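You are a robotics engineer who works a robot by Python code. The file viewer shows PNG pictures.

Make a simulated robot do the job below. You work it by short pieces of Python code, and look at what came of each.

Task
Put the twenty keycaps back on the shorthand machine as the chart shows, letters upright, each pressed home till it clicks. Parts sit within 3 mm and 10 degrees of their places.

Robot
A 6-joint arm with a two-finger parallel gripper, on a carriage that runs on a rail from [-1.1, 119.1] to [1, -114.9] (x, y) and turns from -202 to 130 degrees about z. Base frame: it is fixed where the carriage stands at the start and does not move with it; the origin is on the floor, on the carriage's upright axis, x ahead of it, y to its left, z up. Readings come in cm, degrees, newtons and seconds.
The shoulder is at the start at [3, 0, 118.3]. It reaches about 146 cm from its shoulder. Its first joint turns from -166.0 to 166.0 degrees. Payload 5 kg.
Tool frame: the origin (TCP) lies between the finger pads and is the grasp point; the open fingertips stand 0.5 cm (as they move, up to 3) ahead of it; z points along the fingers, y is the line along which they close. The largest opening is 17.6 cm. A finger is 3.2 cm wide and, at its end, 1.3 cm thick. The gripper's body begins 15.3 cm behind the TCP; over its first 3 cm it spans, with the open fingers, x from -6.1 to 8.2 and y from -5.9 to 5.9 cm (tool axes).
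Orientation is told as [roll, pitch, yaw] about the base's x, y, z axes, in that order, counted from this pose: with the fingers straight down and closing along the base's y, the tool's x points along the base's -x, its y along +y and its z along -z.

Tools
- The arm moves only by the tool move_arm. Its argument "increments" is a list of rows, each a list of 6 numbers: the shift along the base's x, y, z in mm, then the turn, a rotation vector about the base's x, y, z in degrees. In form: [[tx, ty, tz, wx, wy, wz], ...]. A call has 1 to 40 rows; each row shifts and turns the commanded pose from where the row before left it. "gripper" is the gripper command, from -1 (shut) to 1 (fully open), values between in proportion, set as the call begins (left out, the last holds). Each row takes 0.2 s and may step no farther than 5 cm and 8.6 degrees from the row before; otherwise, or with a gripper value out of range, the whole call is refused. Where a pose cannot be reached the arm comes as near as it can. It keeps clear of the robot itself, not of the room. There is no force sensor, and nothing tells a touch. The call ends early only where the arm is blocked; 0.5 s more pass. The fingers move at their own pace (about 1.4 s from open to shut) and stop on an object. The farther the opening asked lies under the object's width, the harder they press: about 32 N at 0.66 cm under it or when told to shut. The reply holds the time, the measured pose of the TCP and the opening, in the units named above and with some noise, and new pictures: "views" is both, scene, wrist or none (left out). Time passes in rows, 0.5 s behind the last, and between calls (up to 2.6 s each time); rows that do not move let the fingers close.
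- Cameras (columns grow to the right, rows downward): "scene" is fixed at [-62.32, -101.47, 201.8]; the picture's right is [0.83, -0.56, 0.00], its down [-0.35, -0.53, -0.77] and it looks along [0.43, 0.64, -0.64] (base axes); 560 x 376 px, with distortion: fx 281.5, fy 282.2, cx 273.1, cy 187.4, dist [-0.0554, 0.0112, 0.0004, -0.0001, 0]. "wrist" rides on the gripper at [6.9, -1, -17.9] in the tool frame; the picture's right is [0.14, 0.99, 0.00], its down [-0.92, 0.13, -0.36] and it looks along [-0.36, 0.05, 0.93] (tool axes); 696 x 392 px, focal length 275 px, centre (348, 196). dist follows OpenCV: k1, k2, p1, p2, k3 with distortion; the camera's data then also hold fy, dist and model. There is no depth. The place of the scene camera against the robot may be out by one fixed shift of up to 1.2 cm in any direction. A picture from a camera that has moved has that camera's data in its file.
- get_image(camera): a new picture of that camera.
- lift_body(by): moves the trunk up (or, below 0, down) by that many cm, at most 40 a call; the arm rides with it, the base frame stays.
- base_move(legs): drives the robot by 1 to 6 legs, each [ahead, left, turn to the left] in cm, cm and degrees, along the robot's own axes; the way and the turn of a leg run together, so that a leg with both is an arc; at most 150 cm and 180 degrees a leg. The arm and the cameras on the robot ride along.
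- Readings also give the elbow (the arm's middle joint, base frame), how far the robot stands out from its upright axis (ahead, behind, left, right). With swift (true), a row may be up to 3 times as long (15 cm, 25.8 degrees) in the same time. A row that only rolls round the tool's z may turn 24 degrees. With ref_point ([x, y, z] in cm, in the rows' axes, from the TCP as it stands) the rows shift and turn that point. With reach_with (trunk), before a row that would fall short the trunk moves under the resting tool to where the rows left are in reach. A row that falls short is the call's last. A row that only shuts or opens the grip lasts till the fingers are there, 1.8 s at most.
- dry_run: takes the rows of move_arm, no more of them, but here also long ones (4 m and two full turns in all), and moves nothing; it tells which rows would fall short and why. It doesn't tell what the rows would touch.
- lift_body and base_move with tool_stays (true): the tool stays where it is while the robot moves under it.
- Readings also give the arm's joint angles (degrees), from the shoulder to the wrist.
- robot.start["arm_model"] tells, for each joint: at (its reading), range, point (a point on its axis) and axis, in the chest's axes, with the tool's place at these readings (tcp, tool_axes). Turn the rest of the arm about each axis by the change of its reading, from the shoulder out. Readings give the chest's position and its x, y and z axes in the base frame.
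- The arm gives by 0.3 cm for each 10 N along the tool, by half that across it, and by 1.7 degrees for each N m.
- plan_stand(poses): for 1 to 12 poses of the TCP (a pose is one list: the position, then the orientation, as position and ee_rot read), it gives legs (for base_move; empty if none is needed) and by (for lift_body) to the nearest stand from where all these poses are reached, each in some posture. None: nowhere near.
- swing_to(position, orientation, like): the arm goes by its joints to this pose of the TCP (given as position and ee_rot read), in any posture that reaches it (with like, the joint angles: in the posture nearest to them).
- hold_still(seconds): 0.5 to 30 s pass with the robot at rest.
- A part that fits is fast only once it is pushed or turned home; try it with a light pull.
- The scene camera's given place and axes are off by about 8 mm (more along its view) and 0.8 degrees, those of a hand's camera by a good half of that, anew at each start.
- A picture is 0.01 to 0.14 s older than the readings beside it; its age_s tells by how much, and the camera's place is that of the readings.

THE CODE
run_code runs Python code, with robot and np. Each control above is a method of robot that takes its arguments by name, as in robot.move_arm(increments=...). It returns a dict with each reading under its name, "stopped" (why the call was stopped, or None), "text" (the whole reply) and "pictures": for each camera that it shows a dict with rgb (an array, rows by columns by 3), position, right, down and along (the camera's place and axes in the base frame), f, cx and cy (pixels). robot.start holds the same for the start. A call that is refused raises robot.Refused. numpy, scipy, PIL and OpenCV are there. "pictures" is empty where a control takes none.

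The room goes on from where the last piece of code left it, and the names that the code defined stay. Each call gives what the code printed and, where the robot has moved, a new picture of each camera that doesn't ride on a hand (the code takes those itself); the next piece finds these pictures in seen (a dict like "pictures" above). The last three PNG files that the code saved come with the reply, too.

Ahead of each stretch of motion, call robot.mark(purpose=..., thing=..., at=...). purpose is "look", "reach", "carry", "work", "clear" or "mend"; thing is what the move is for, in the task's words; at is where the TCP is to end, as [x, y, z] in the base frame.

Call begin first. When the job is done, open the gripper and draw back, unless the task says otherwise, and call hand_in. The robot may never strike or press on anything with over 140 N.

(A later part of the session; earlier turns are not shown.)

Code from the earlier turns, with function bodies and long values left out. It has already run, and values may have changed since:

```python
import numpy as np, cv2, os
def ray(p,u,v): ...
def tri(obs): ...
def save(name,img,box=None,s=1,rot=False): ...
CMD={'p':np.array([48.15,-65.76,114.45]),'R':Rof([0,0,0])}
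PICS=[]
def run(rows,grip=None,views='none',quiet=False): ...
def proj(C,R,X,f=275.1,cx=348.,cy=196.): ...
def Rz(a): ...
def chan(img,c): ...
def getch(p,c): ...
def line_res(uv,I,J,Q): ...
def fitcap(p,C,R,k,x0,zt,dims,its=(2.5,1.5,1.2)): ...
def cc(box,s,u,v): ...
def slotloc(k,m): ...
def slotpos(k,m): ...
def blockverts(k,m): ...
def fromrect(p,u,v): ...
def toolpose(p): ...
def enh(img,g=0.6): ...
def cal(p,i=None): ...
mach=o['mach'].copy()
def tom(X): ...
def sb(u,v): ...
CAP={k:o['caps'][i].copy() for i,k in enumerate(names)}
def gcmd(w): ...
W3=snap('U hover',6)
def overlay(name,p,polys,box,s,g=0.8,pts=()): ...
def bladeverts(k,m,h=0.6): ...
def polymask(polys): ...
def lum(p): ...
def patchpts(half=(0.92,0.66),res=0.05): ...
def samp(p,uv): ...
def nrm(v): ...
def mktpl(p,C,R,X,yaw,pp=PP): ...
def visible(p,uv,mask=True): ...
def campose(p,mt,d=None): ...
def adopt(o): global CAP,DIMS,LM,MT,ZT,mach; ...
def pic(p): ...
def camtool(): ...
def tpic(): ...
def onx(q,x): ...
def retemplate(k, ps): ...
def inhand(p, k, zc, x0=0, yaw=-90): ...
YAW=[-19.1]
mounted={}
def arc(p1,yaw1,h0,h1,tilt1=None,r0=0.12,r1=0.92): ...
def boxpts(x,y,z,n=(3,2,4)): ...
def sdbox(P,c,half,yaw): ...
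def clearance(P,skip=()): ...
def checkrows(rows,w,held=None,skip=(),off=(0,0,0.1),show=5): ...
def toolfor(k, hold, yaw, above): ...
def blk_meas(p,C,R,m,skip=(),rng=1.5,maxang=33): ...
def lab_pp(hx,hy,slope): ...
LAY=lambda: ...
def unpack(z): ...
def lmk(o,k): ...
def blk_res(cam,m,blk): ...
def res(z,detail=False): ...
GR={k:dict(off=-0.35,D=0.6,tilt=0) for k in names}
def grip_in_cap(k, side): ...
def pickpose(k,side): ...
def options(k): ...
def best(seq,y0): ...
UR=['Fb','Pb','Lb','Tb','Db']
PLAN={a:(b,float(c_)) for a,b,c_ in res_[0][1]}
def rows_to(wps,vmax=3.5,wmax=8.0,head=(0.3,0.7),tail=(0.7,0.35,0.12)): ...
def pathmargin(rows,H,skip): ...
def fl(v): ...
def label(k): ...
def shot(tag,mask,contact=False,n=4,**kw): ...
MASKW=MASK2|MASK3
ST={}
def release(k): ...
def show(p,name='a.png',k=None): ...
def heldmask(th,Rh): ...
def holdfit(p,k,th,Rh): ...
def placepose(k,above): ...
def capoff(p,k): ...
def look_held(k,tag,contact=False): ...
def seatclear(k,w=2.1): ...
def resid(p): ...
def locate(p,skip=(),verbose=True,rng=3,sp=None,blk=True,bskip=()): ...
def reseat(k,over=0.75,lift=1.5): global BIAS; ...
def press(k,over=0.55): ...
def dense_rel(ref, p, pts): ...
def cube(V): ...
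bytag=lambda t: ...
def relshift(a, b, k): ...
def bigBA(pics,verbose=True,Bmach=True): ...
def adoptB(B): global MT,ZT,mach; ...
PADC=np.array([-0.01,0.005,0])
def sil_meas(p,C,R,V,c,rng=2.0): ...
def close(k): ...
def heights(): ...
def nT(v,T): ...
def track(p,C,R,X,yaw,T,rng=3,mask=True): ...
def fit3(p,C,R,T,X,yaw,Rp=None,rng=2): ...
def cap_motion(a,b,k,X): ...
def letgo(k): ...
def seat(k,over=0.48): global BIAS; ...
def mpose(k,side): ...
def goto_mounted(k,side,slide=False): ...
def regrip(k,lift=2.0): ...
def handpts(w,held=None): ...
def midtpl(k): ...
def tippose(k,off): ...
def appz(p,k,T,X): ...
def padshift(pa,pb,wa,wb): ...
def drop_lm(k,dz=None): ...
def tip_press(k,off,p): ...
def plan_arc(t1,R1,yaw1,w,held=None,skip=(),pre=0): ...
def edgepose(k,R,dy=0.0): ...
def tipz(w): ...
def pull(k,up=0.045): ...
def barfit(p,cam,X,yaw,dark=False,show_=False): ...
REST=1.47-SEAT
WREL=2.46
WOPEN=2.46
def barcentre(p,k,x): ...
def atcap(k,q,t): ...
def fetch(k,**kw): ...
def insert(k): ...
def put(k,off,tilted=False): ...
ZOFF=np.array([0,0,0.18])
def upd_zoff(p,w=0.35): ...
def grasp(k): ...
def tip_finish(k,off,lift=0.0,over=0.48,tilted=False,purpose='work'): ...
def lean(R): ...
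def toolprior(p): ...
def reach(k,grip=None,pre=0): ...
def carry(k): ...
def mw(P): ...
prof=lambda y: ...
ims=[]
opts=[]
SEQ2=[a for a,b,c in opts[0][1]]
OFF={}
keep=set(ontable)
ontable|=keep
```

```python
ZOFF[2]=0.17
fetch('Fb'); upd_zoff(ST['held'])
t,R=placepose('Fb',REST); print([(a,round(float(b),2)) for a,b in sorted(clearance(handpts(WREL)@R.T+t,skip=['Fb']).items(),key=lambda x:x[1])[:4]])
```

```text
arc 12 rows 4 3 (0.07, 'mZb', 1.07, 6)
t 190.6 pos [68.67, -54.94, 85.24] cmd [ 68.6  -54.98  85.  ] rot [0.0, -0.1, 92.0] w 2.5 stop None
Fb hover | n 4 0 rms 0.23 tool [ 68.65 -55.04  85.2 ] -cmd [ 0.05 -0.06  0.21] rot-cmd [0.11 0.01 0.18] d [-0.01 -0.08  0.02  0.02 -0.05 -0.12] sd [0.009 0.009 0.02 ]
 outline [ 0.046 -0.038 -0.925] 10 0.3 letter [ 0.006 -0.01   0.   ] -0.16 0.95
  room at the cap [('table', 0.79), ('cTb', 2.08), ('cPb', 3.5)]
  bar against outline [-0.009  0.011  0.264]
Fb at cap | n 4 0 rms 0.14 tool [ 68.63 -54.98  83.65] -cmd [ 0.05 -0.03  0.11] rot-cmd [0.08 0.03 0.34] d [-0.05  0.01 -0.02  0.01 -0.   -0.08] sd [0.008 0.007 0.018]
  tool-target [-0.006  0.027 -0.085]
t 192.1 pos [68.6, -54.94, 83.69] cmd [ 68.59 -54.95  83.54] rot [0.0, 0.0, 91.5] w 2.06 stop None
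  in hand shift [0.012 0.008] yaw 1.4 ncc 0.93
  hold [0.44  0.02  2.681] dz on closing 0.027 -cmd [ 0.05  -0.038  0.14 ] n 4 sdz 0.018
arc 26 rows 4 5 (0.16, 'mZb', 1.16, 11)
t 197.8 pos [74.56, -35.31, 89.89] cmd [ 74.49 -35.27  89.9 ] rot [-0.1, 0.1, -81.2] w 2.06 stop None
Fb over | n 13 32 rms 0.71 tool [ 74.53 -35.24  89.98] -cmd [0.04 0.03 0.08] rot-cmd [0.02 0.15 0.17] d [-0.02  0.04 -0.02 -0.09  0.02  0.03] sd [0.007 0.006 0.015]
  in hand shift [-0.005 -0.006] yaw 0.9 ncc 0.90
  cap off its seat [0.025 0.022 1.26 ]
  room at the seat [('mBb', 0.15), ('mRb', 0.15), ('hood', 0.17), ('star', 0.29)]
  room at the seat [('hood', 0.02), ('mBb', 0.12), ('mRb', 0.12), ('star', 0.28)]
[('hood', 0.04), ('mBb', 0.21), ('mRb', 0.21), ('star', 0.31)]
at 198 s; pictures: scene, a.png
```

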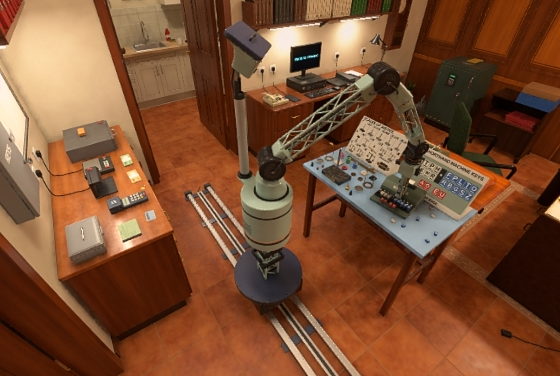

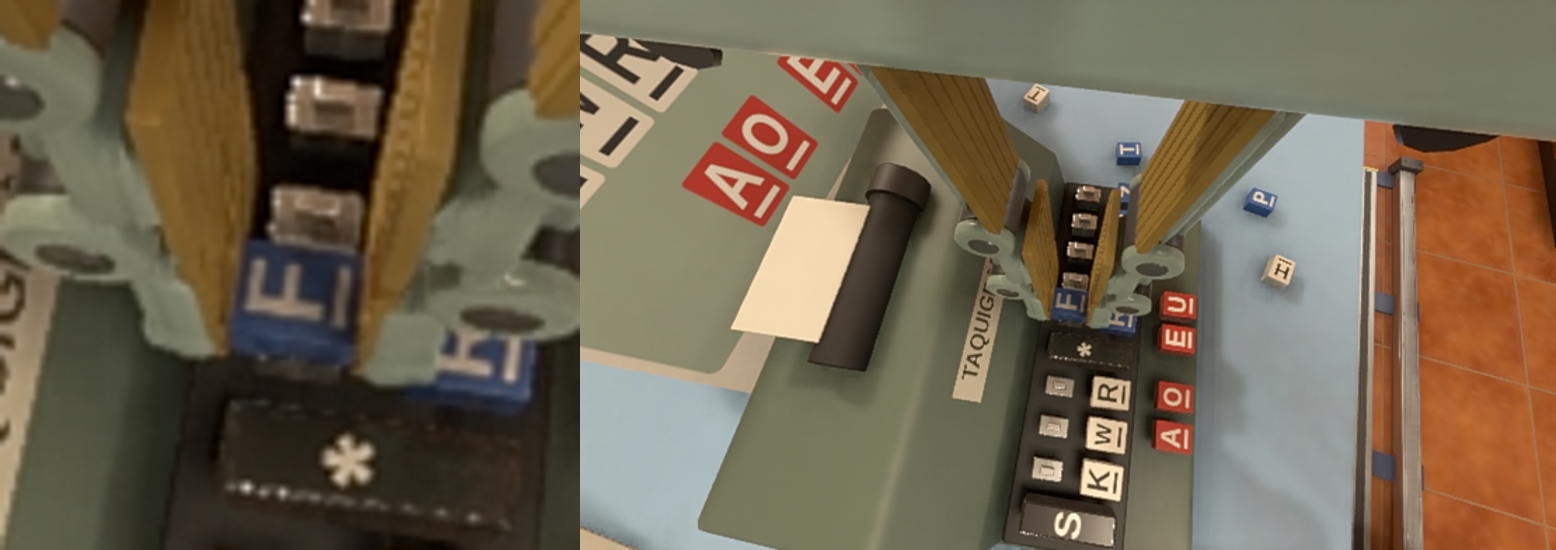

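```python
import inspect
_cl=clearance
def clearance(P,skip=()):
    d=_cl(P,skip); M=(P-[mach[0],mach[1],0])@Rz(mach[2])
    for k in mounted:
        if k not in skip: d['m'+k]=sdbox(M,slotloc(k,mach)+[0,0,0.68],np.array([1.05,.8,0.68]),0).min()
    return d
ok=put('Fb',OFF['Fb']); show(ST['tipoff'])
```

```text
t 198.8 pos [74.48, -35.18, 88.75] cmd [ 74.47 -35.32  88.68] rot [-0.2, 0.2, -81.2] w 2.06 stop None
Fb set | n 13 32 rms 0.67 tool [ 74.48 -35.26  88.8 ] -cmd [0.01 0.06 0.13] rot-cmd [0.02 0.22 0.14] d [ 0.02 -0.11 -0.02 -0.12  0.03  0.02] sd [0.007 0.005 0.015]
  in hand shift [0. 0.] yaw 0.8 ncc 0.90
  cap off its seat [-0.031  0.009  0.087]
t 200.1 pos [74.47, -35.32, 89.6] cmd [ 74.47 -35.32  89.41] rot [-0.1, 0.1, -81.2] w 2.45 stop None
Fb above | n 12 32 rms 0.61 tool [ 74.48 -35.24  89.59] -cmd [0.01 0.09 0.18] rot-cmd [0.   0.14 0.15] d [ 0.04  0.03 -0.   -0.06  0.02 -0.06] sd [0.007 0.006 0.015]
  resting cap [-0.019  0.028] 0.95
  room pressing [('mRb', 0.48), ('mBb', 0.48), ('star', 0.6)] shift mm [ 0.326 -0.451]
t 201.5 pos [74.61, -35.41, 88.98] cmd [ 74.51 -35.37  88.44] rot [-0.2, 0.1, -81.1] w 1.19 stop None
Fb tip pressed | n 11 24 rms 0.56 tool [ 74.6  -35.31  89.04] -cmd [0.1  0.05 0.6 ] rot-cmd [0.04 0.2  0.16] d [-0.02  0.04  0.   -0.09  0.03 -0.05] sd [0.009 0.006 0.023]
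  tips over home level -0.042
t 202.3 pos [74.55, -35.31, 90.09] cmd [ 74.51 -35.37  89.84] rot [-0.1, 0.1, -81.0] w 1.19 stop None
Fb tip off | n 12 24 rms 0.57 tool [ 74.55 -35.27  89.96] -cmd [0.05 0.09 0.11] rot-cmd [-0.03  0.07  0.16] d [ 0.06  0.02 -0.07 -0.08 -0.02 -0.01] sd [0.009 0.006 0.018]
  after lifting: apparent rise 0.026 0.97 | letter off centre [0.005 0.003] 0.98
HOME Fb
at 202 s; pictures: scene, a.png
```

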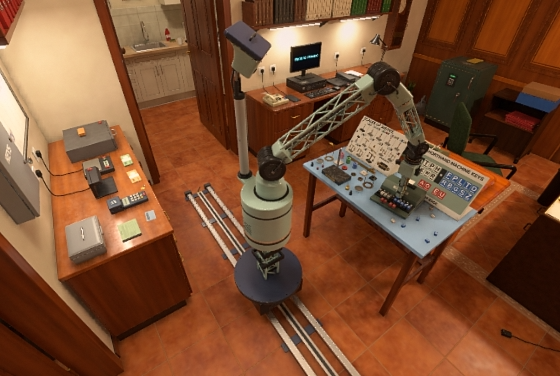

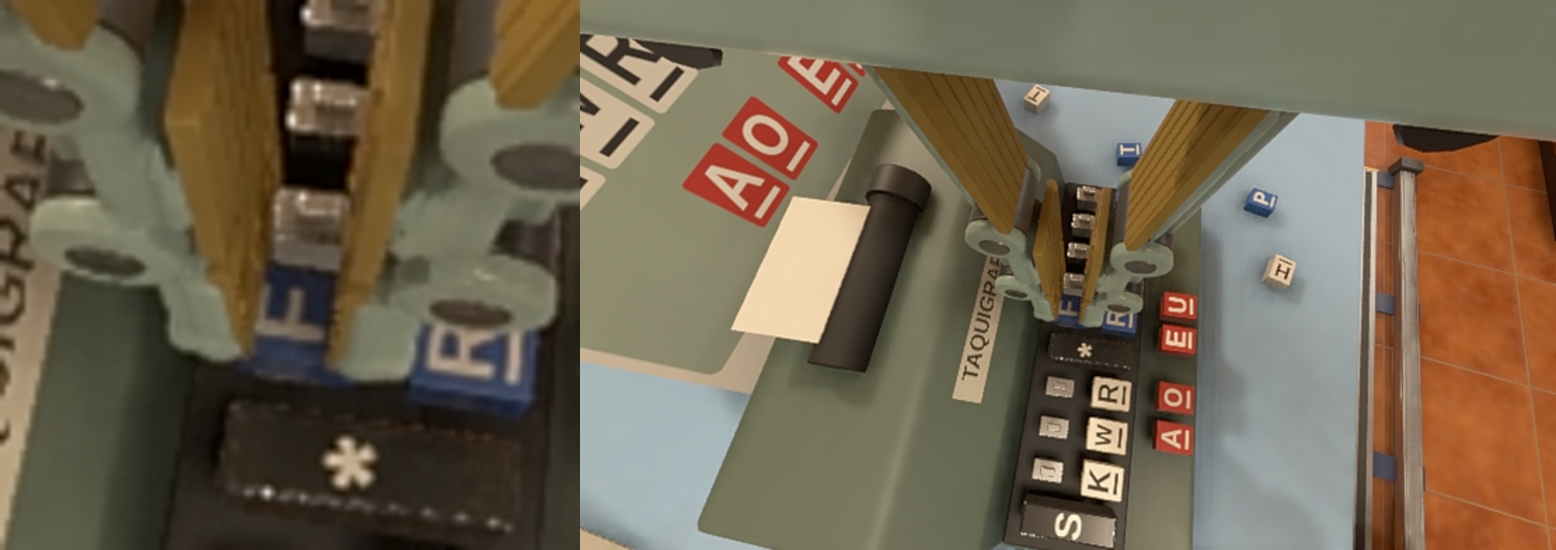

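```python
def job(k):
    fetch(k); upd_zoff(ST['held']); e=ST['e']
    t,R=placepose(k,REST); d=clearance(handpts(2.1)@R.T+t,skip=[k]); print('  least room at rest',min(d,key=d.get),round(min(d.values()),2))
    assert np.abs(e[:2]).max()<0.3 and min(d.values())>0.03
    ok=put(k,OFF[k]); show(ST['tipoff'],'b.png'); return ok
ok=job('Pb')
```

```text
arc 10 rows 4 3 (1.01, 'mSb', 2.01, 4)
t 204.8 pos [62.35, -50.38, 85.24] cmd [ 62.31 -50.37  85.01] rot [0.1, 0.1, -96.3] w 2.49 stop None
Pb hover | n 8 0 rms 0.99 tool [ 62.32 -50.31  85.18] -cmd [0.01 0.05 0.18] rot-cmd [ 0.08 -0.08  0.28] d [ 0.01  0.   -0.02  0.    0.08 -0.05] sd [0.007 0.008 0.014]
 outline [-0.033  0.021 -0.203] 10 0.24 letter [-0.004  0.009  0.   ] 0.02 0.97
  room at the cap [('table', 0.79), ('base', 2.45), ('cHc', 3.29)]
  bar against outline [ 0.005 -0.024  0.046]
Pb at cap | n 8 0 rms 1.08 tool [ 62.31 -50.39  83.72] -cmd [0.05 0.03 0.17] rot-cmd [ 0.09 -0.03  0.42] d [ 0.02 -0.   -0.04 -0.04  0.05 -0.05] sd [0.007 0.007 0.013]
  tool-target [ 0.034 -0.021 -0.011]
t 206.3 pos [62.35, -50.48, 83.86] cmd [ 62.27 -50.42  83.56] rot [0.1, 0.0, -96.7] w 2.09 stop None
  in hand shift [ 0.038 -0.   ] yaw 0.3 ncc 0.96
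  hold [0.418 0.02  2.751] dz on closing 0.022 -cmd [0.034 0.043 0.189] n 8 sdz 0.013
arc 10 rows 4 3 (0.02, 'mSb', 1.02, 5)
t 208.7 pos [74.94, -37.4, 90.24] cmd [ 74.83 -37.47  89.98] rot [-0.1, 0.2, -81.2] w 2.09 stop None
Pb over | n 14 24 rms 0.58 tool [ 74.93 -37.41  90.15] -cmd [0.1  0.06 0.17] rot-cmd [0.11 0.22 0.1 ] d [ 0.06  0.   -0.06 -0.08  0.04 -0.03] sd [0.007 0.005 0.014]
  in hand shift [0.    0.001] yaw 0.4 ncc 0.96
  cap off its seat [0.093 0.057 1.361]
  room at the seat [('mGb', 0.11), ('mBb', 0.11), ('hood', 0.21), ('mFb', 0.26)]
  room at the seat [('hood', 0.04), ('mGb', 0.08), ('mBb', 0.08), ('mRb', 0.28)]
  least room at rest mGb 0.2
t 209.9 pos [74.78, -37.59, 89.0] cmd [ 74.75 -37.56  88.66] rot [0.3, -0.2, -81.2] w 2.09 stop None
Pb set | n 13 32 rms 0.70 tool [ 74.77 -37.46  88.87] -cmd [0.02 0.1  0.21] rot-cmd [-0.19 -0.27  0.06] d [ 0.    0.04 -0.12 -0.06  0.03 -0.01] sd [0.006 0.005 0.014]
  in hand shift [ 0.001 -0.   ] yaw 0.3 ncc 0.96
  cap off its seat [-0.044  0.002  0.079]
t 211.0 pos [74.75, -37.45, 89.5] cmd [ 74.75 -37.56  89.39] rot [0.2, -0.1, -81.2] w 2.47 stop None
Pb above | n 13 32 rms 0.65 tool [ 74.75 -37.46  89.61] -cmd [0.01 0.1  0.23] rot-cmd [-0.11 -0.18  0.07] d [-0.01  0.02  0.06 -0.09  0.03 -0.01] sd [0.007 0.005 0.014]
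  resting cap [-0.026  0.013] 0.97
  room pressing [('mFb', 0.3), ('mGb', 0.48), ('mBb', 0.48)] shift mm [ 0.982 -0.404]
t 212.6 pos [74.88, -37.64, 89.06] cmd [ 74.85 -37.6   88.43] rot [0.2, -0.1, -81.2] w 1.21 stop None
Pb tip pressed | n 12 24 rms 0.66 tool [ 74.91 -37.56  89.05] -cmd [0.06 0.05 0.62] rot-cmd [-0.06 -0.16  0.08] d [ 0.03  0.02 -0.04 -0.11  0.04 -0.06] sd [0.01  0.006 0.023]
  tips over home level -0.031
t 213.7 pos [74.9, -37.5, 90.0] cmd [ 74.85 -37.6   89.83] rot [0.2, -0.1, -81.2] w 1.21 stop None
Pb tip off | n 12 24 rms 0.56 tool [ 74.86 -37.53  89.98] -cmd [0.01 0.07 0.15] rot-cmd [-0.1  -0.16  0.07] d [ 0.04  0.01 -0.01 -0.09  0.03  0.04] sd [0.009 0.006 0.02 ]
  after lifting: apparent rise 0.013 0.97 | letter off centre [ 0.003 -0.008] 0.97
HOME Pb
at 214 s; pictures: scene, a.png, b.png
```

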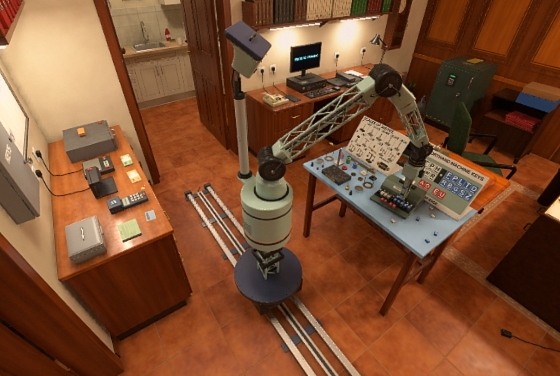

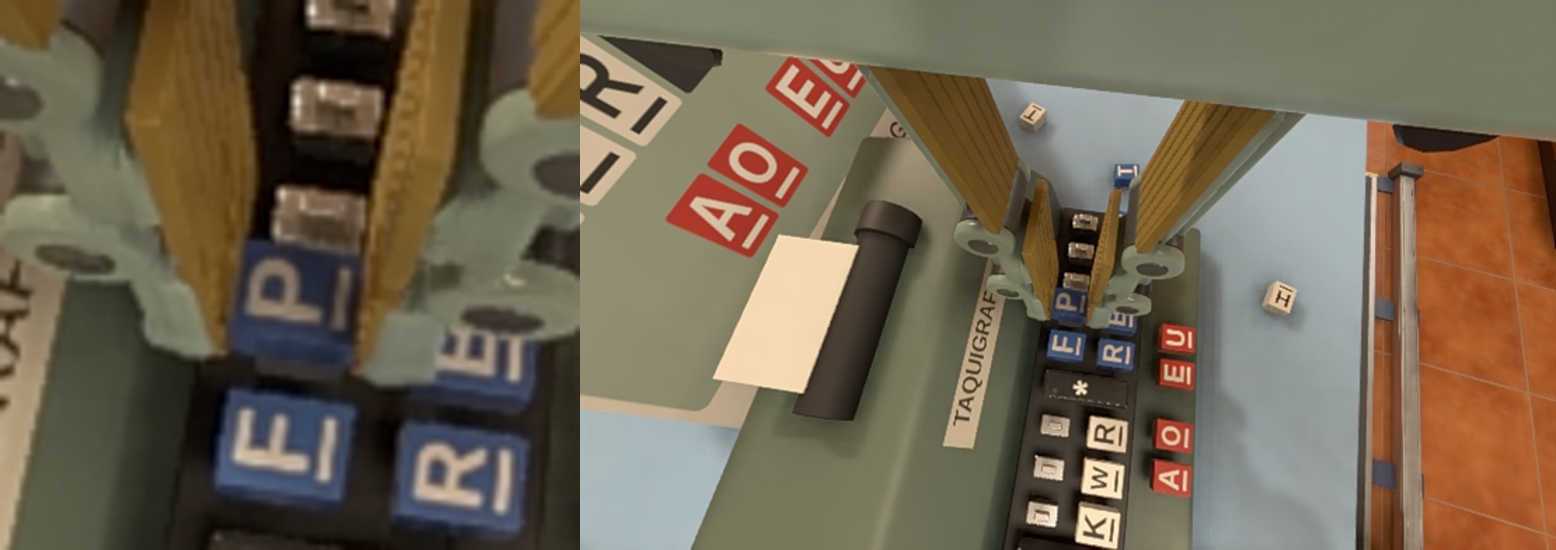

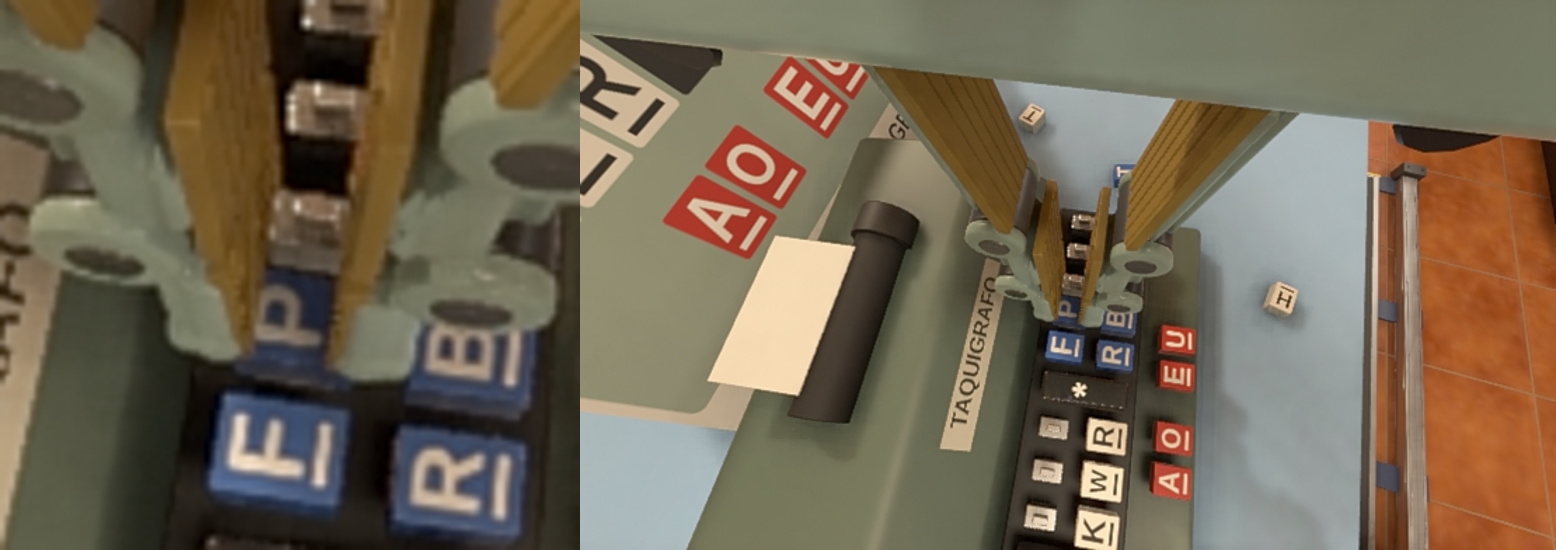

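```python
def heights(upd=True,since=0):
    out=[]
    for k in LM:
        if k[0]!='m': continue
        obs=[(p,p['obs'][k]) for p in PICS[since:] if 'obs' in p and k in p['obs']]
        if len(obs)<2: continue
        D=np.array([ray(pic(p),*q)[1] for p,q in obs]); spread=np.degrees(np.arccos(np.clip(D@D.T,-1,1).min()))
        if spread<20: continue
        X,e=tri([(pic(p),*q) for p,q in obs]); out.append('%s %.2f(%d,%.0f,%.2f)'%(k[1:],X[2]-slotpos(k[1:],mach)[2],len(obs),spread,max(e)))
        if upd and spread>25: LM[k]['X']=X
    print('heights:',', '.join(out))
heights(); ok=job('Lb'); heights()
```

```text
heights: U 1.37(24,42,0.01), E 1.37(26,43,0.01), O 1.36(36,75,0.02), A 1.37(58,69,0.03), Rb 1.35(49,73,0.01), Gb 1.34(25,72,0.02), Sb 1.35(14,70,0.01), Bb 1.35(19,73,0.01), Zb 1.35(16,77,0.01), Kc 1.34(11,21,0.00), Rc 1.35(15,31,0.00)
arc 13 rows 4 3 (1.04, 'cLb', 0.99, 12)
t 216.5 pos [63.64, -64.64, 85.27] cmd [ 63.63 -64.53  85.  ] rot [0.2, 0.0, -18.6] w 2.46 stop None
Lb hover | n 4 0 rms 0.36 tool [ 63.56 -64.67  85.25] -cmd [-0.08 -0.14  0.26] rot-cmd [ 0.24 -0.1   0.22] d [-0.05 -0.05  0.02 -0.    0.02  0.01] sd [0.025 0.018 0.031]
 outline [-0.046 -0.032 -0.741] 10 0.15 letter [-0.016 -0.     0.   ] 0.17 0.98
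  room at the cap [('table', 0.79), ('cDb', 5.69), ('cTb', 11.4)]
  bar against outline [0.043 0.003 0.638]
Lb at cap | n 4 0 rms 0.35 tool [ 63.68 -64.46  83.7 ] -cmd [-0.02 -0.05  0.18] rot-cmd [0.08 0.01 0.26] d [ 0.03  0.   -0.01 -0.02  0.   -0.  ] sd [0.023 0.016 0.029]
  tool-target [ 0.052  0.099 -0.039]
t 218.1 pos [63.6, -64.51, 83.75] cmd [ 63.71 -64.41  83.51] rot [0.1, 0.0, -18.6] w 2.13 stop None
  in hand shift [-0.147 -0.006] yaw 0.5 ncc 0.96
  hold [-0.401  0.042  2.731] dz on closing 0.031 -cmd [-0.021 -0.051  0.215] n 4 sdz 0.029
arc 19 rows 4 3 (0.38, 'table', 0.45, 0)
t 222.4 pos [75.16, -39.87, 90.09] cmd [ 75.23 -39.67  89.95] rot [-0.1, 0.0, 98.8] w 2.13 stop None
Lb over | n 8 16 rms 0.54 tool [ 75.34 -39.74  90.2 ] -cmd [ 0.11 -0.08  0.26] rot-cmd [-0.06 -0.09  0.05] d [ 0.06 -0.01  0.05 -0.07 -0.03  0.02] sd [0.01  0.012 0.015]
  in hand shift [-0.003 -0.002] yaw 0.5 ncc 0.92
  cap off its seat [ 0.098 -0.099  1.435]
  room at the seat [('mGb', 0.09), ('mSb', 0.09), ('hood', 0.15), ('mPb', 0.24)]
  room at the seat [('hood', -0.03), ('mGb', 0.06), ('mSb', 0.06), ('mBb', 0.25)]
  least room at rest hood 0.17
t 223.5 pos [75.18, -39.54, 88.79] cmd [ 75.12 -39.61  88.55] rot [-0.1, 0.0, 98.7] w 2.13 stop None
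Lb set | n 7 8 rms 0.56 tool [ 75.18 -39.65  88.86] -cmd [ 0.06 -0.04  0.31] rot-cmd [-0.08 -0.1   0.02] d [-0.02 -0.07  0.01 -0.1   0.02  0.01] sd [0.009 0.015 0.017]
  in hand shift [0. 0.] yaw 0.5 ncc 0.93
  cap off its seat [-0.041  0.019  0.096]
t 224.8 pos [75.08, -39.56, 89.45] cmd [ 75.12 -39.61  89.28] rot [-0.1, 0.0, 98.7] w 2.49 stop None
Lb above | n 7 8 rms 0.67 tool [ 75.16 -39.64  89.48] -cmd [ 0.04 -0.04  0.2 ] rot-cmd [-0.05 -0.1   0.03] d [ 0.   -0.03  0.02 -0.07 -0.01 -0.02] sd [0.01  0.014 0.017]
  resting cap [-0.042  0.028] 0.96
  room pressing [('mPb', 0.3), ('mSb', 0.48), ('mGb', 0.48)] shift mm [ 0.299 -0.765]
t 226.4 pos [75.22, -39.66, 88.91] cmd [ 75.15 -39.68  88.43] rot [-0.2, 0.0, 98.7] w 1.22 stop None
Lb tip pressed | n 6 8 rms 0.49 tool [ 75.26 -39.71  89.06] -cmd [ 0.11 -0.03  0.62] rot-cmd [-0.05 -0.11  0.01] d [-0.06 -0.06  0.02 -0.09  0.05 -0.05] sd [0.012 0.014 0.022]
  tips over home level -0.028
t 227.4 pos [75.27, -39.69, 89.97] cmd [ 75.15 -39.68  89.83] rot [-0.1, 0.0, 98.7] w 1.22 stop None
Lb tip off | n 6 8 rms 0.51 tool [ 75.25 -39.73  90.14] -cmd [ 0.1  -0.05  0.3 ] rot-cmd [-0.06 -0.16  0.01] d [-0.04 -0.05  0.09 -0.05  0.05 -0.05] sd [0.011 0.014 0.017]
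  after lifting: apparent rise 0.008 0.98 | letter off centre [-0.014 -0.008] 0.95
HOME Lb
heights: U 1.37(24,42,0.01), E 1.37(26,43,0.01), O 1.36(36,75,0.02), A 1.37(58,69,0.03), Rb 1.35(49,73,0.01), Gb 1.34(25,72,0.02), Sb 1.35(18,91,0.01), Bb 1.35(19,73,0.01), Zb 1.35(24,88,0.01), Kc 1.35(16,52,0.01), Rc 1.35(15,31,0.00), Wc 1.36(15,39,0.01), Fb 1.34(8,40,0.01)
at 227 s; pictures: scene, a.png, b.png
```

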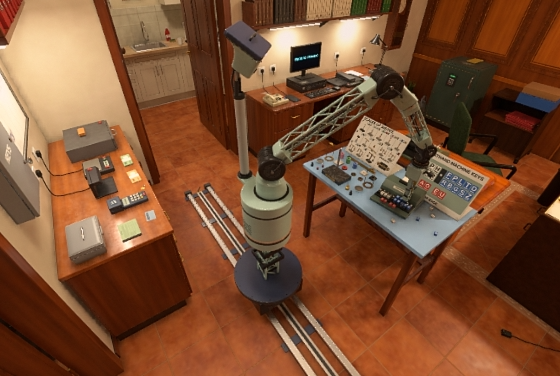

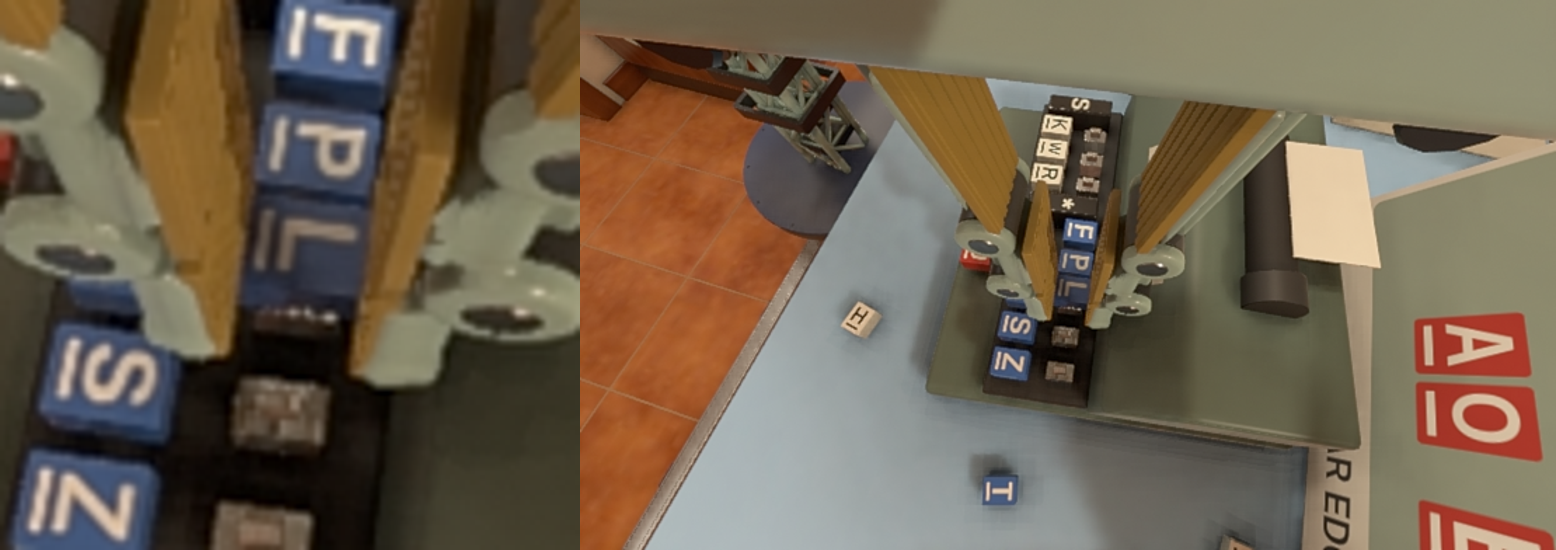

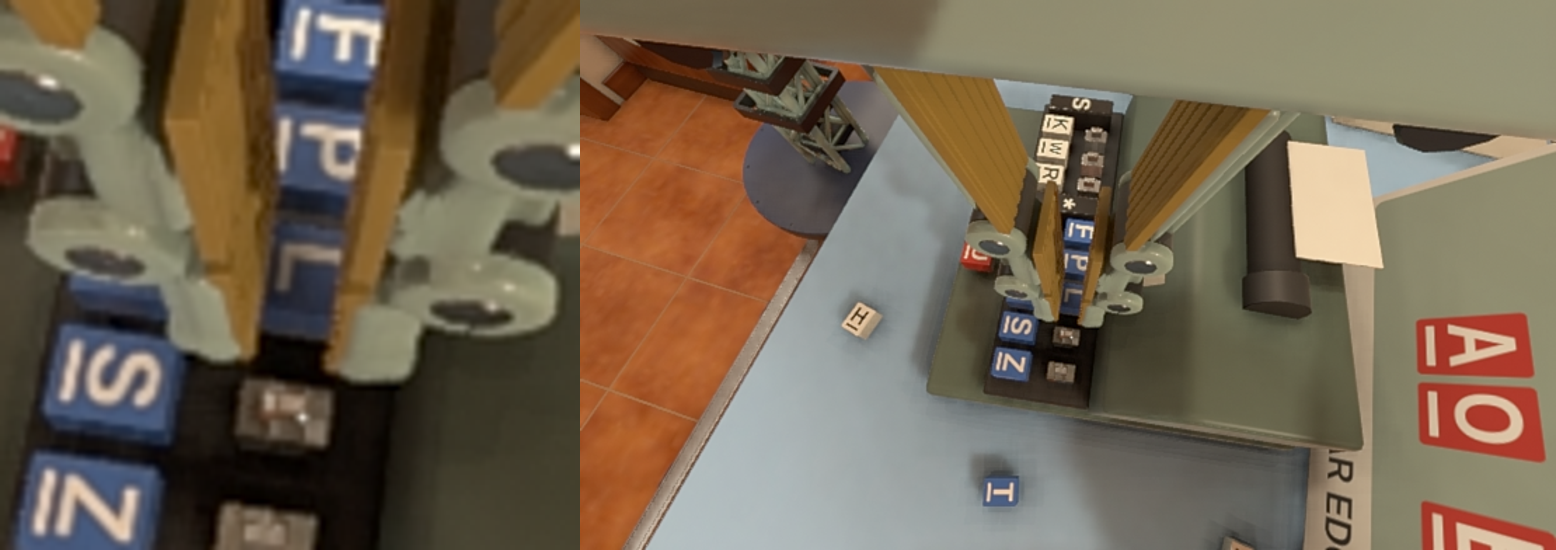

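```python
def grasp(k):
    side,_=PLAN[k]; p=ST['hover']; CAP[k]=ST['x'].copy()
    t,R=pickpose(k,side); t=t-R@PADC
    dp=t-p['t']; YAW[0]=CAP[k][2]+90*side+360*round((YAW[0]-CAP[k][2]-90*side)/360)
    dp[:2]-=0.3*(CMD['p']-p['t'])[:2]
    dp[2]=0.5*dp[2]+0.5*(t[2]-ZOFF[2]-CMD['p'][2])
    p1=CMD['p']+dp
    rows=rows_to([(p1-[0,0,dp[2]*0.6],R),(p1,R)],vmax=1.2,head=(0.8,),tail=(0.5,0.12))
    robot.mark(purpose='reach',thing=label(k),at=fl(t)); run(rows,quiet=True)
    q=shot(k+' at cap',MASKW); return atcap(k,q,t)
ZOFF[2]=0.2
ok=job('Tb'); heights()
```

```text
arc 8 rows 4 3 (0.57, 'mZb', 1.57, 3)
t 229.4 pos [74.15, -51.92, 85.17] cmd [ 74.27 -51.94  84.97] rot [0.0, 0.1, 107.0] w 2.48 stop None
Tb hover | n 5 0 rms 0.13 tool [ 74.3  -51.98  85.18] -cmd [ 0.03 -0.04  0.21] rot-cmd [-0.13 -0.03  0.35] d [-0.02 -0.01 -0.    0.01  0.02 -0.03] sd [0.008 0.009 0.013]
 outline [ 0.04  -0.016  0.347] 9 0.11 letter [ 0.011 -0.004  0.   ] 1.1 0.9
  room at the cap [('table', 0.79), ('base', 3.34), ('hood', 3.58)]
  bar against outline [-0.032  0.009  0.187]
Tb at cap | n 4 0 rms 0.18 tool [ 74.33 -52.01  83.76] -cmd [ 0.07 -0.09  0.23] rot-cmd [-0.13 -0.01  0.31] d [ 0.03 -0.07  0.04  0.   -0.01 -0.05] sd [0.008 0.008 0.014]
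  tool-target [ 0.051 -0.063  0.025]
t 230.9 pos [74.3, -51.98, 83.64] cmd [ 74.26 -51.92  83.53] rot [0.0, 0.1, 107.5] w 2.11 stop None
  in hand shift [-0.023 -0.002] yaw -0.3 ncc 0.94
  hold [-0.507  0.046  2.737] dz on closing -0.027 -cmd [ 0.061 -0.093  0.204] n 4 sdz 0.014
arc 8 rows 4 3 (0.0, 'mZb', 1.0, 3)
t 232.9 pos [75.55, -42.08, 90.11] cmd [ 75.59 -41.99  89.92] rot [0.1, -0.2, 99.1] w 2.11 stop None
Tb over | n 8 0 rms 0.51 tool [ 75.67 -42.06  90.06] -cmd [ 0.08 -0.07  0.14] rot-cmd [0.18 0.07 0.36] d [-0.    0.01 -0.05  0.02 -0.02 -0.11] sd [0.013 0.015 0.011]
  in hand shift [-0.002  0.002] yaw -1.1 ncc 0.87
  cap off its seat [ 0.063 -0.065  1.292]
  room at the seat [('mSb', 0.09), ('mZb', 0.09), ('hood', 0.15), ('mLb', 0.36)]
  room at the seat [('hood', -0.03), ('mSb', 0.07), ('mZb', 0.07), ('mGb', 0.36)]
  least room at rest hood 0.17
t 234.0 pos [75.49, -41.97, 88.84] cmd [ 75.52 -41.96  88.67] rot [0.2, -0.2, 99.1] w 2.11 stop None
Tb set | n 7 0 rms 0.48 tool [ 75.62 -42.03  88.89] -cmd [ 0.1  -0.07  0.22] rot-cmd [0.17 0.14 0.37] d [ 0.02 -0.05 -0.02  0.05  0.01 -0.05] sd [0.013 0.016 0.011]
  in hand shift [-0. -0.] yaw -1.2 ncc 0.88
  cap off its seat [ 0.011 -0.029  0.118]
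t 235.4 pos [75.47, -42.08, 89.56] cmd [ 75.52 -41.96  89.4 ] rot [0.1, -0.1, 99.1] w 2.48 stop None
Tb above | n 7 0 rms 0.45 tool [ 75.57 -42.12  89.63] -cmd [ 0.05 -0.16  0.23] rot-cmd [0.15 0.05 0.38] d [-0.01 -0.03  0.05  0.02 -0.01 -0.06] sd [0.012 0.015 0.011]
  resting cap [ 0.013 -0.015] 0.93
  room pressing [('mLb', 0.3), ('mSb', 0.48), ('mZb', 0.48)] shift mm [-0.349  1.77 ]
t 237.0 pos [75.46, -41.74, 88.96] cmd [ 75.48 -41.78  88.4 ] rot [0.1, -0.1, 99.1] w 1.21 stop None
Tb tip pressed | n 4 0 rms 0.37 tool [ 75.56 -41.87  89.08] -cmd [ 0.08 -0.09  0.68] rot-cmd [0.07 0.07 0.48] d [ 0.01 -0.09  0.04 -0.05 -0.01  0.05] sd [0.018 0.029 0.031]
  tips over home level -0.002
t 238.0 pos [75.49, -41.84, 90.07] cmd [ 75.48 -41.78  89.8 ] rot [0.1, -0.1, 99.1] w 1.21 stop None
Tb tip off | n 6 0 rms 0.64 tool [ 75.54 -41.88  90.02] -cmd [ 0.05 -0.1   0.22] rot-cmd [0.14 0.04 0.37] d [-0.02 -0.06 -0.03  0.01  0.01 -0.08] sd [0.014 0.016 0.012]
  after lifting: apparent rise -0.067 0.98 | letter off centre [ 0.131 -0.02 ] 0.98
HOME Tb
heights: U 1.37(24,42,0.01), E 1.37(26,43,0.01), O 1.36(36,75,0.02), A 1.37(58,69,0.03), Rb 1.35(49,73,0.01), Gb 1.34(25,72,0.02), Sb 1.35(19,91,0.01), Bb 1.35(19,73,0.01), Zb 1.35(27,88,0.01), Kc 1.36(18,53,0.01), Rc 1.36(20,45,0.01), Wc 1.37(20,43,0.01), Fb 1.33(11,45,0.01)
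at 238 s; pictures: scene, a.png, b.png
```

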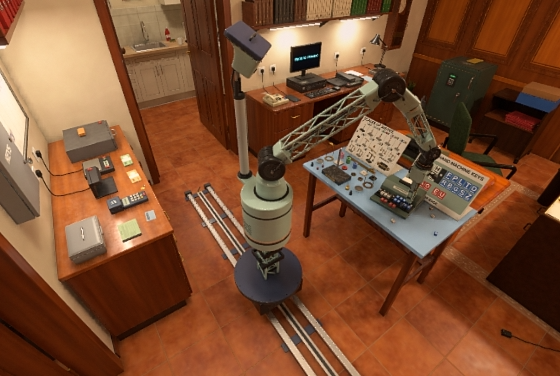

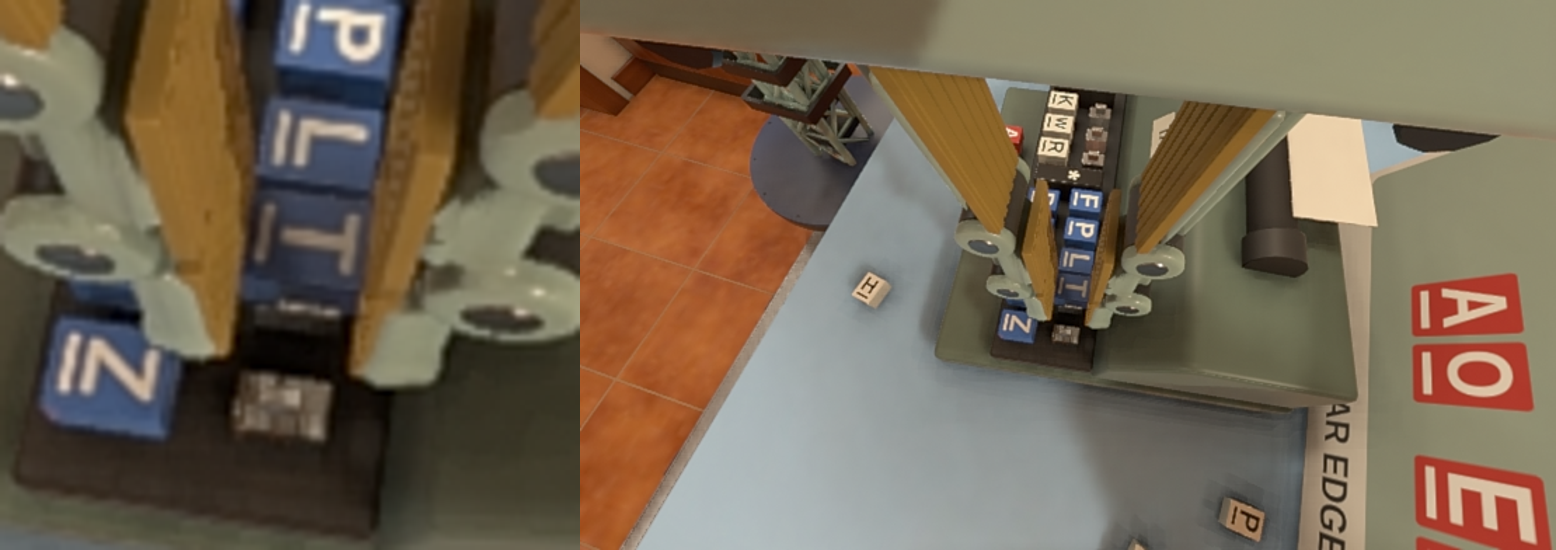

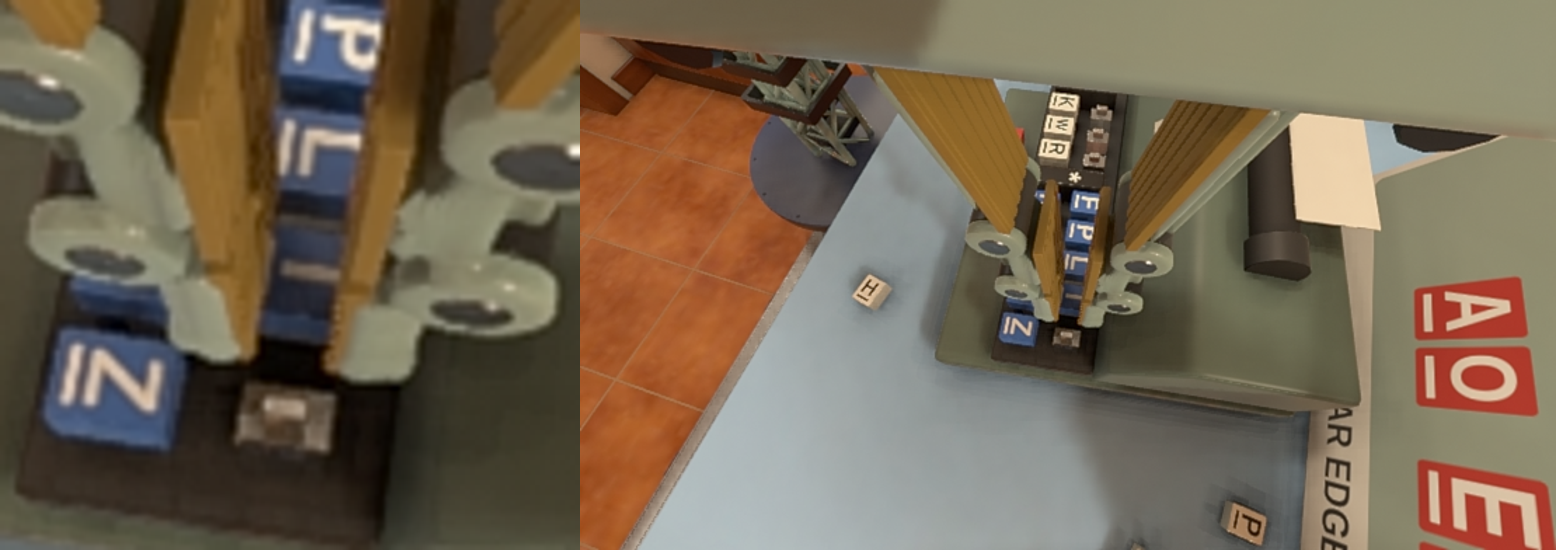

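```python
LM['mTb']['X']=slotpos('Tb',mach)+Rz(mach[2])@[0.01,-0.02,1.345]
ok=job('Db'); heights()
```

```text
arc 11 rows 4 3 (1.0, 'hood', 2.0, 1)
t 240.6 pos [72.68, -64.07, 85.12] cmd [ 72.61 -63.96  84.96] rot [0.1, -0.2, 116.2] w 2.46 stop None
Db hover | n 2 0 rms 0.12 tool [ 72.73 -64.    85.1 ] -cmd [ 0.12 -0.05  0.14] rot-cmd [0.13 0.17 0.11] d [ 0.02 -0.01 -0.01 -0.    0.    0.  ] sd [0.022 0.033 0.047]
 outline [ 0.027 -0.048  0.255] 8 0.06 letter [ 0.014 -0.012  0.   ] -0.44 0.95
  room at the cap [('table', 0.79), ('cTc', 9.38), ('hood', 13.03)]
  bar against outline [-0.012  0.036 -0.135]
Db at cap | n 2 0 rms 0.06 tool [ 72.72 -63.96  83.74] -cmd [ 0.18 -0.03  0.17] rot-cmd [ 0.15  0.11 -0.07] d [ 0.08 -0.03  0.01  0.   -0.01 -0.03] sd [0.021 0.034 0.046]
  tool-target [0.1   0.004 0.003]
t 242.2 pos [72.47, -63.84, 83.73] cmd [ 72.54 -63.94  83.56] rot [0.1, -0.1, 116.6] w 2.07 stop None
  in hand shift [-0.019 -0.018] yaw 0.0 ncc 0.97
  hold [0.438 0.021 2.764] dz on closing 0.021 -cmd [0.096 0.021 0.196] n 2 sdz 0.046
arc 29 rows 4 3 (0.46, 'table', 0.51, 0)
t 248.3 pos [75.9, -44.18, 90.15] cmd [ 75.85 -44.15  89.95] rot [0.0, 0.0, -80.9] w 2.07 stop None
Db over | n 15 0 rms 0.75 tool [ 75.88 -44.11  90.21] -cmd [0.03 0.04 0.27] rot-cmd [-0.07  0.01  0.36] d [ 0.02  0.01  0.03 -0.07  0.03 -0.03] sd [0.007 0.007 0.013]
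  in hand shift [-0.    -0.001] yaw -0.1 ncc 0.96
  cap off its seat [0.03  0.027 1.415]
  room at the seat [('mZb', 0.12), ('hood', 0.22), ('mTb', 0.28), ('mSb', 0.31)]
  room at the seat [('hood', 0.04), ('mZb', 0.1), ('mSb', 0.3), ('mTb', 0.32)]
  least room at rest mZb 0.21
t 249.3 pos [75.88, -44.19, 88.79] cmd [ 75.83 -44.21  88.57] rot [0.0, 0.1, -80.9] w 2.07 stop None
Db set | n 15 0 rms 0.76 tool [ 75.82 -44.18  88.9 ] -cmd [-0.01  0.03  0.32] rot-cmd [-0.05  0.02  0.4 ] d [ 0.06 -0.02  0.03 -0.08  0.02 -0.02] sd [0.007 0.006 0.012]
  in hand shift [ 0.    -0.002] yaw 0.1 ncc 0.97
  cap off its seat [-0.038 -0.025  0.097]
t 250.5 pos [75.89, -44.22, 89.61] cmd [ 75.83 -44.21  89.3 ] rot [0.1, 0.0, -81.2] w 2.51 stop None
Db above | n 14 0 rms 0.57 tool [ 75.88 -44.23  89.56] -cmd [ 0.05 -0.03  0.26] rot-cmd [-0.01 -0.06  0.14] d [ 0.04 -0.05  0.02  0.01 -0.   -0.03] sd [0.009 0.006 0.02 ]
  resting cap [-0.023 -0.031] 0.98
  room pressing [('mTb', 0.3), ('mZb', 0.48), ('mSb', 0.57)] shift mm [-0.037  0.698]
t 251.9 pos [75.92, -44.24, 89.14] cmd [ 75.83 -44.14  88.4 ] rot [0.2, 0.0, -81.2] w 1.18 stop None
Db tip pressed | n 15 0 rms 0.76 tool [ 75.92 -44.14  89.09] -cmd [0.1  0.   0.69] rot-cmd [-0.04 -0.09  0.09] d [ 0.03 -0.03  0.01 -0.1   0.06 -0.01] sd [0.007 0.006 0.012]
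  tips over home level 0.005
t 252.8 pos [75.97, -44.19, 89.95] cmd [ 75.83 -44.14  89.8 ] rot [0.2, 0.0, -81.2] w 1.18 stop None
Db tip off | n 15 0 rms 0.68 tool [ 75.86 -44.1   90.04] -cmd [0.03 0.04 0.23] rot-cmd [-0.06 -0.12  0.09] d [-0.05  0.04  0.06 -0.11  0.03 -0.05] sd [0.007 0.007 0.013]
  after lifting: apparent rise 0.001 0.97 | letter off centre [-0.008 -0.04 ] 0.99
HOME Db
heights: U 1.37(29,42,0.01), E 1.37(31,43,0.01), O 1.36(36,75,0.02), A 1.37(58,69,0.03), Rb 1.35(54,73,0.01), Gb 1.34(30,72,0.02), Sb 1.35(24,91,0.01), Bb 1.35(24,73,0.01), Zb 1.35(27,88,0.01), Kc 1.36(18,53,0.01), Rc 1.36(20,45,0.01), Wc 1.37(20,43,0.01), Fb 1.33(16,45,0.01), Pb 1.32(8,29,0.00)
at 253 s; pictures: scene, a.png, b.png
```

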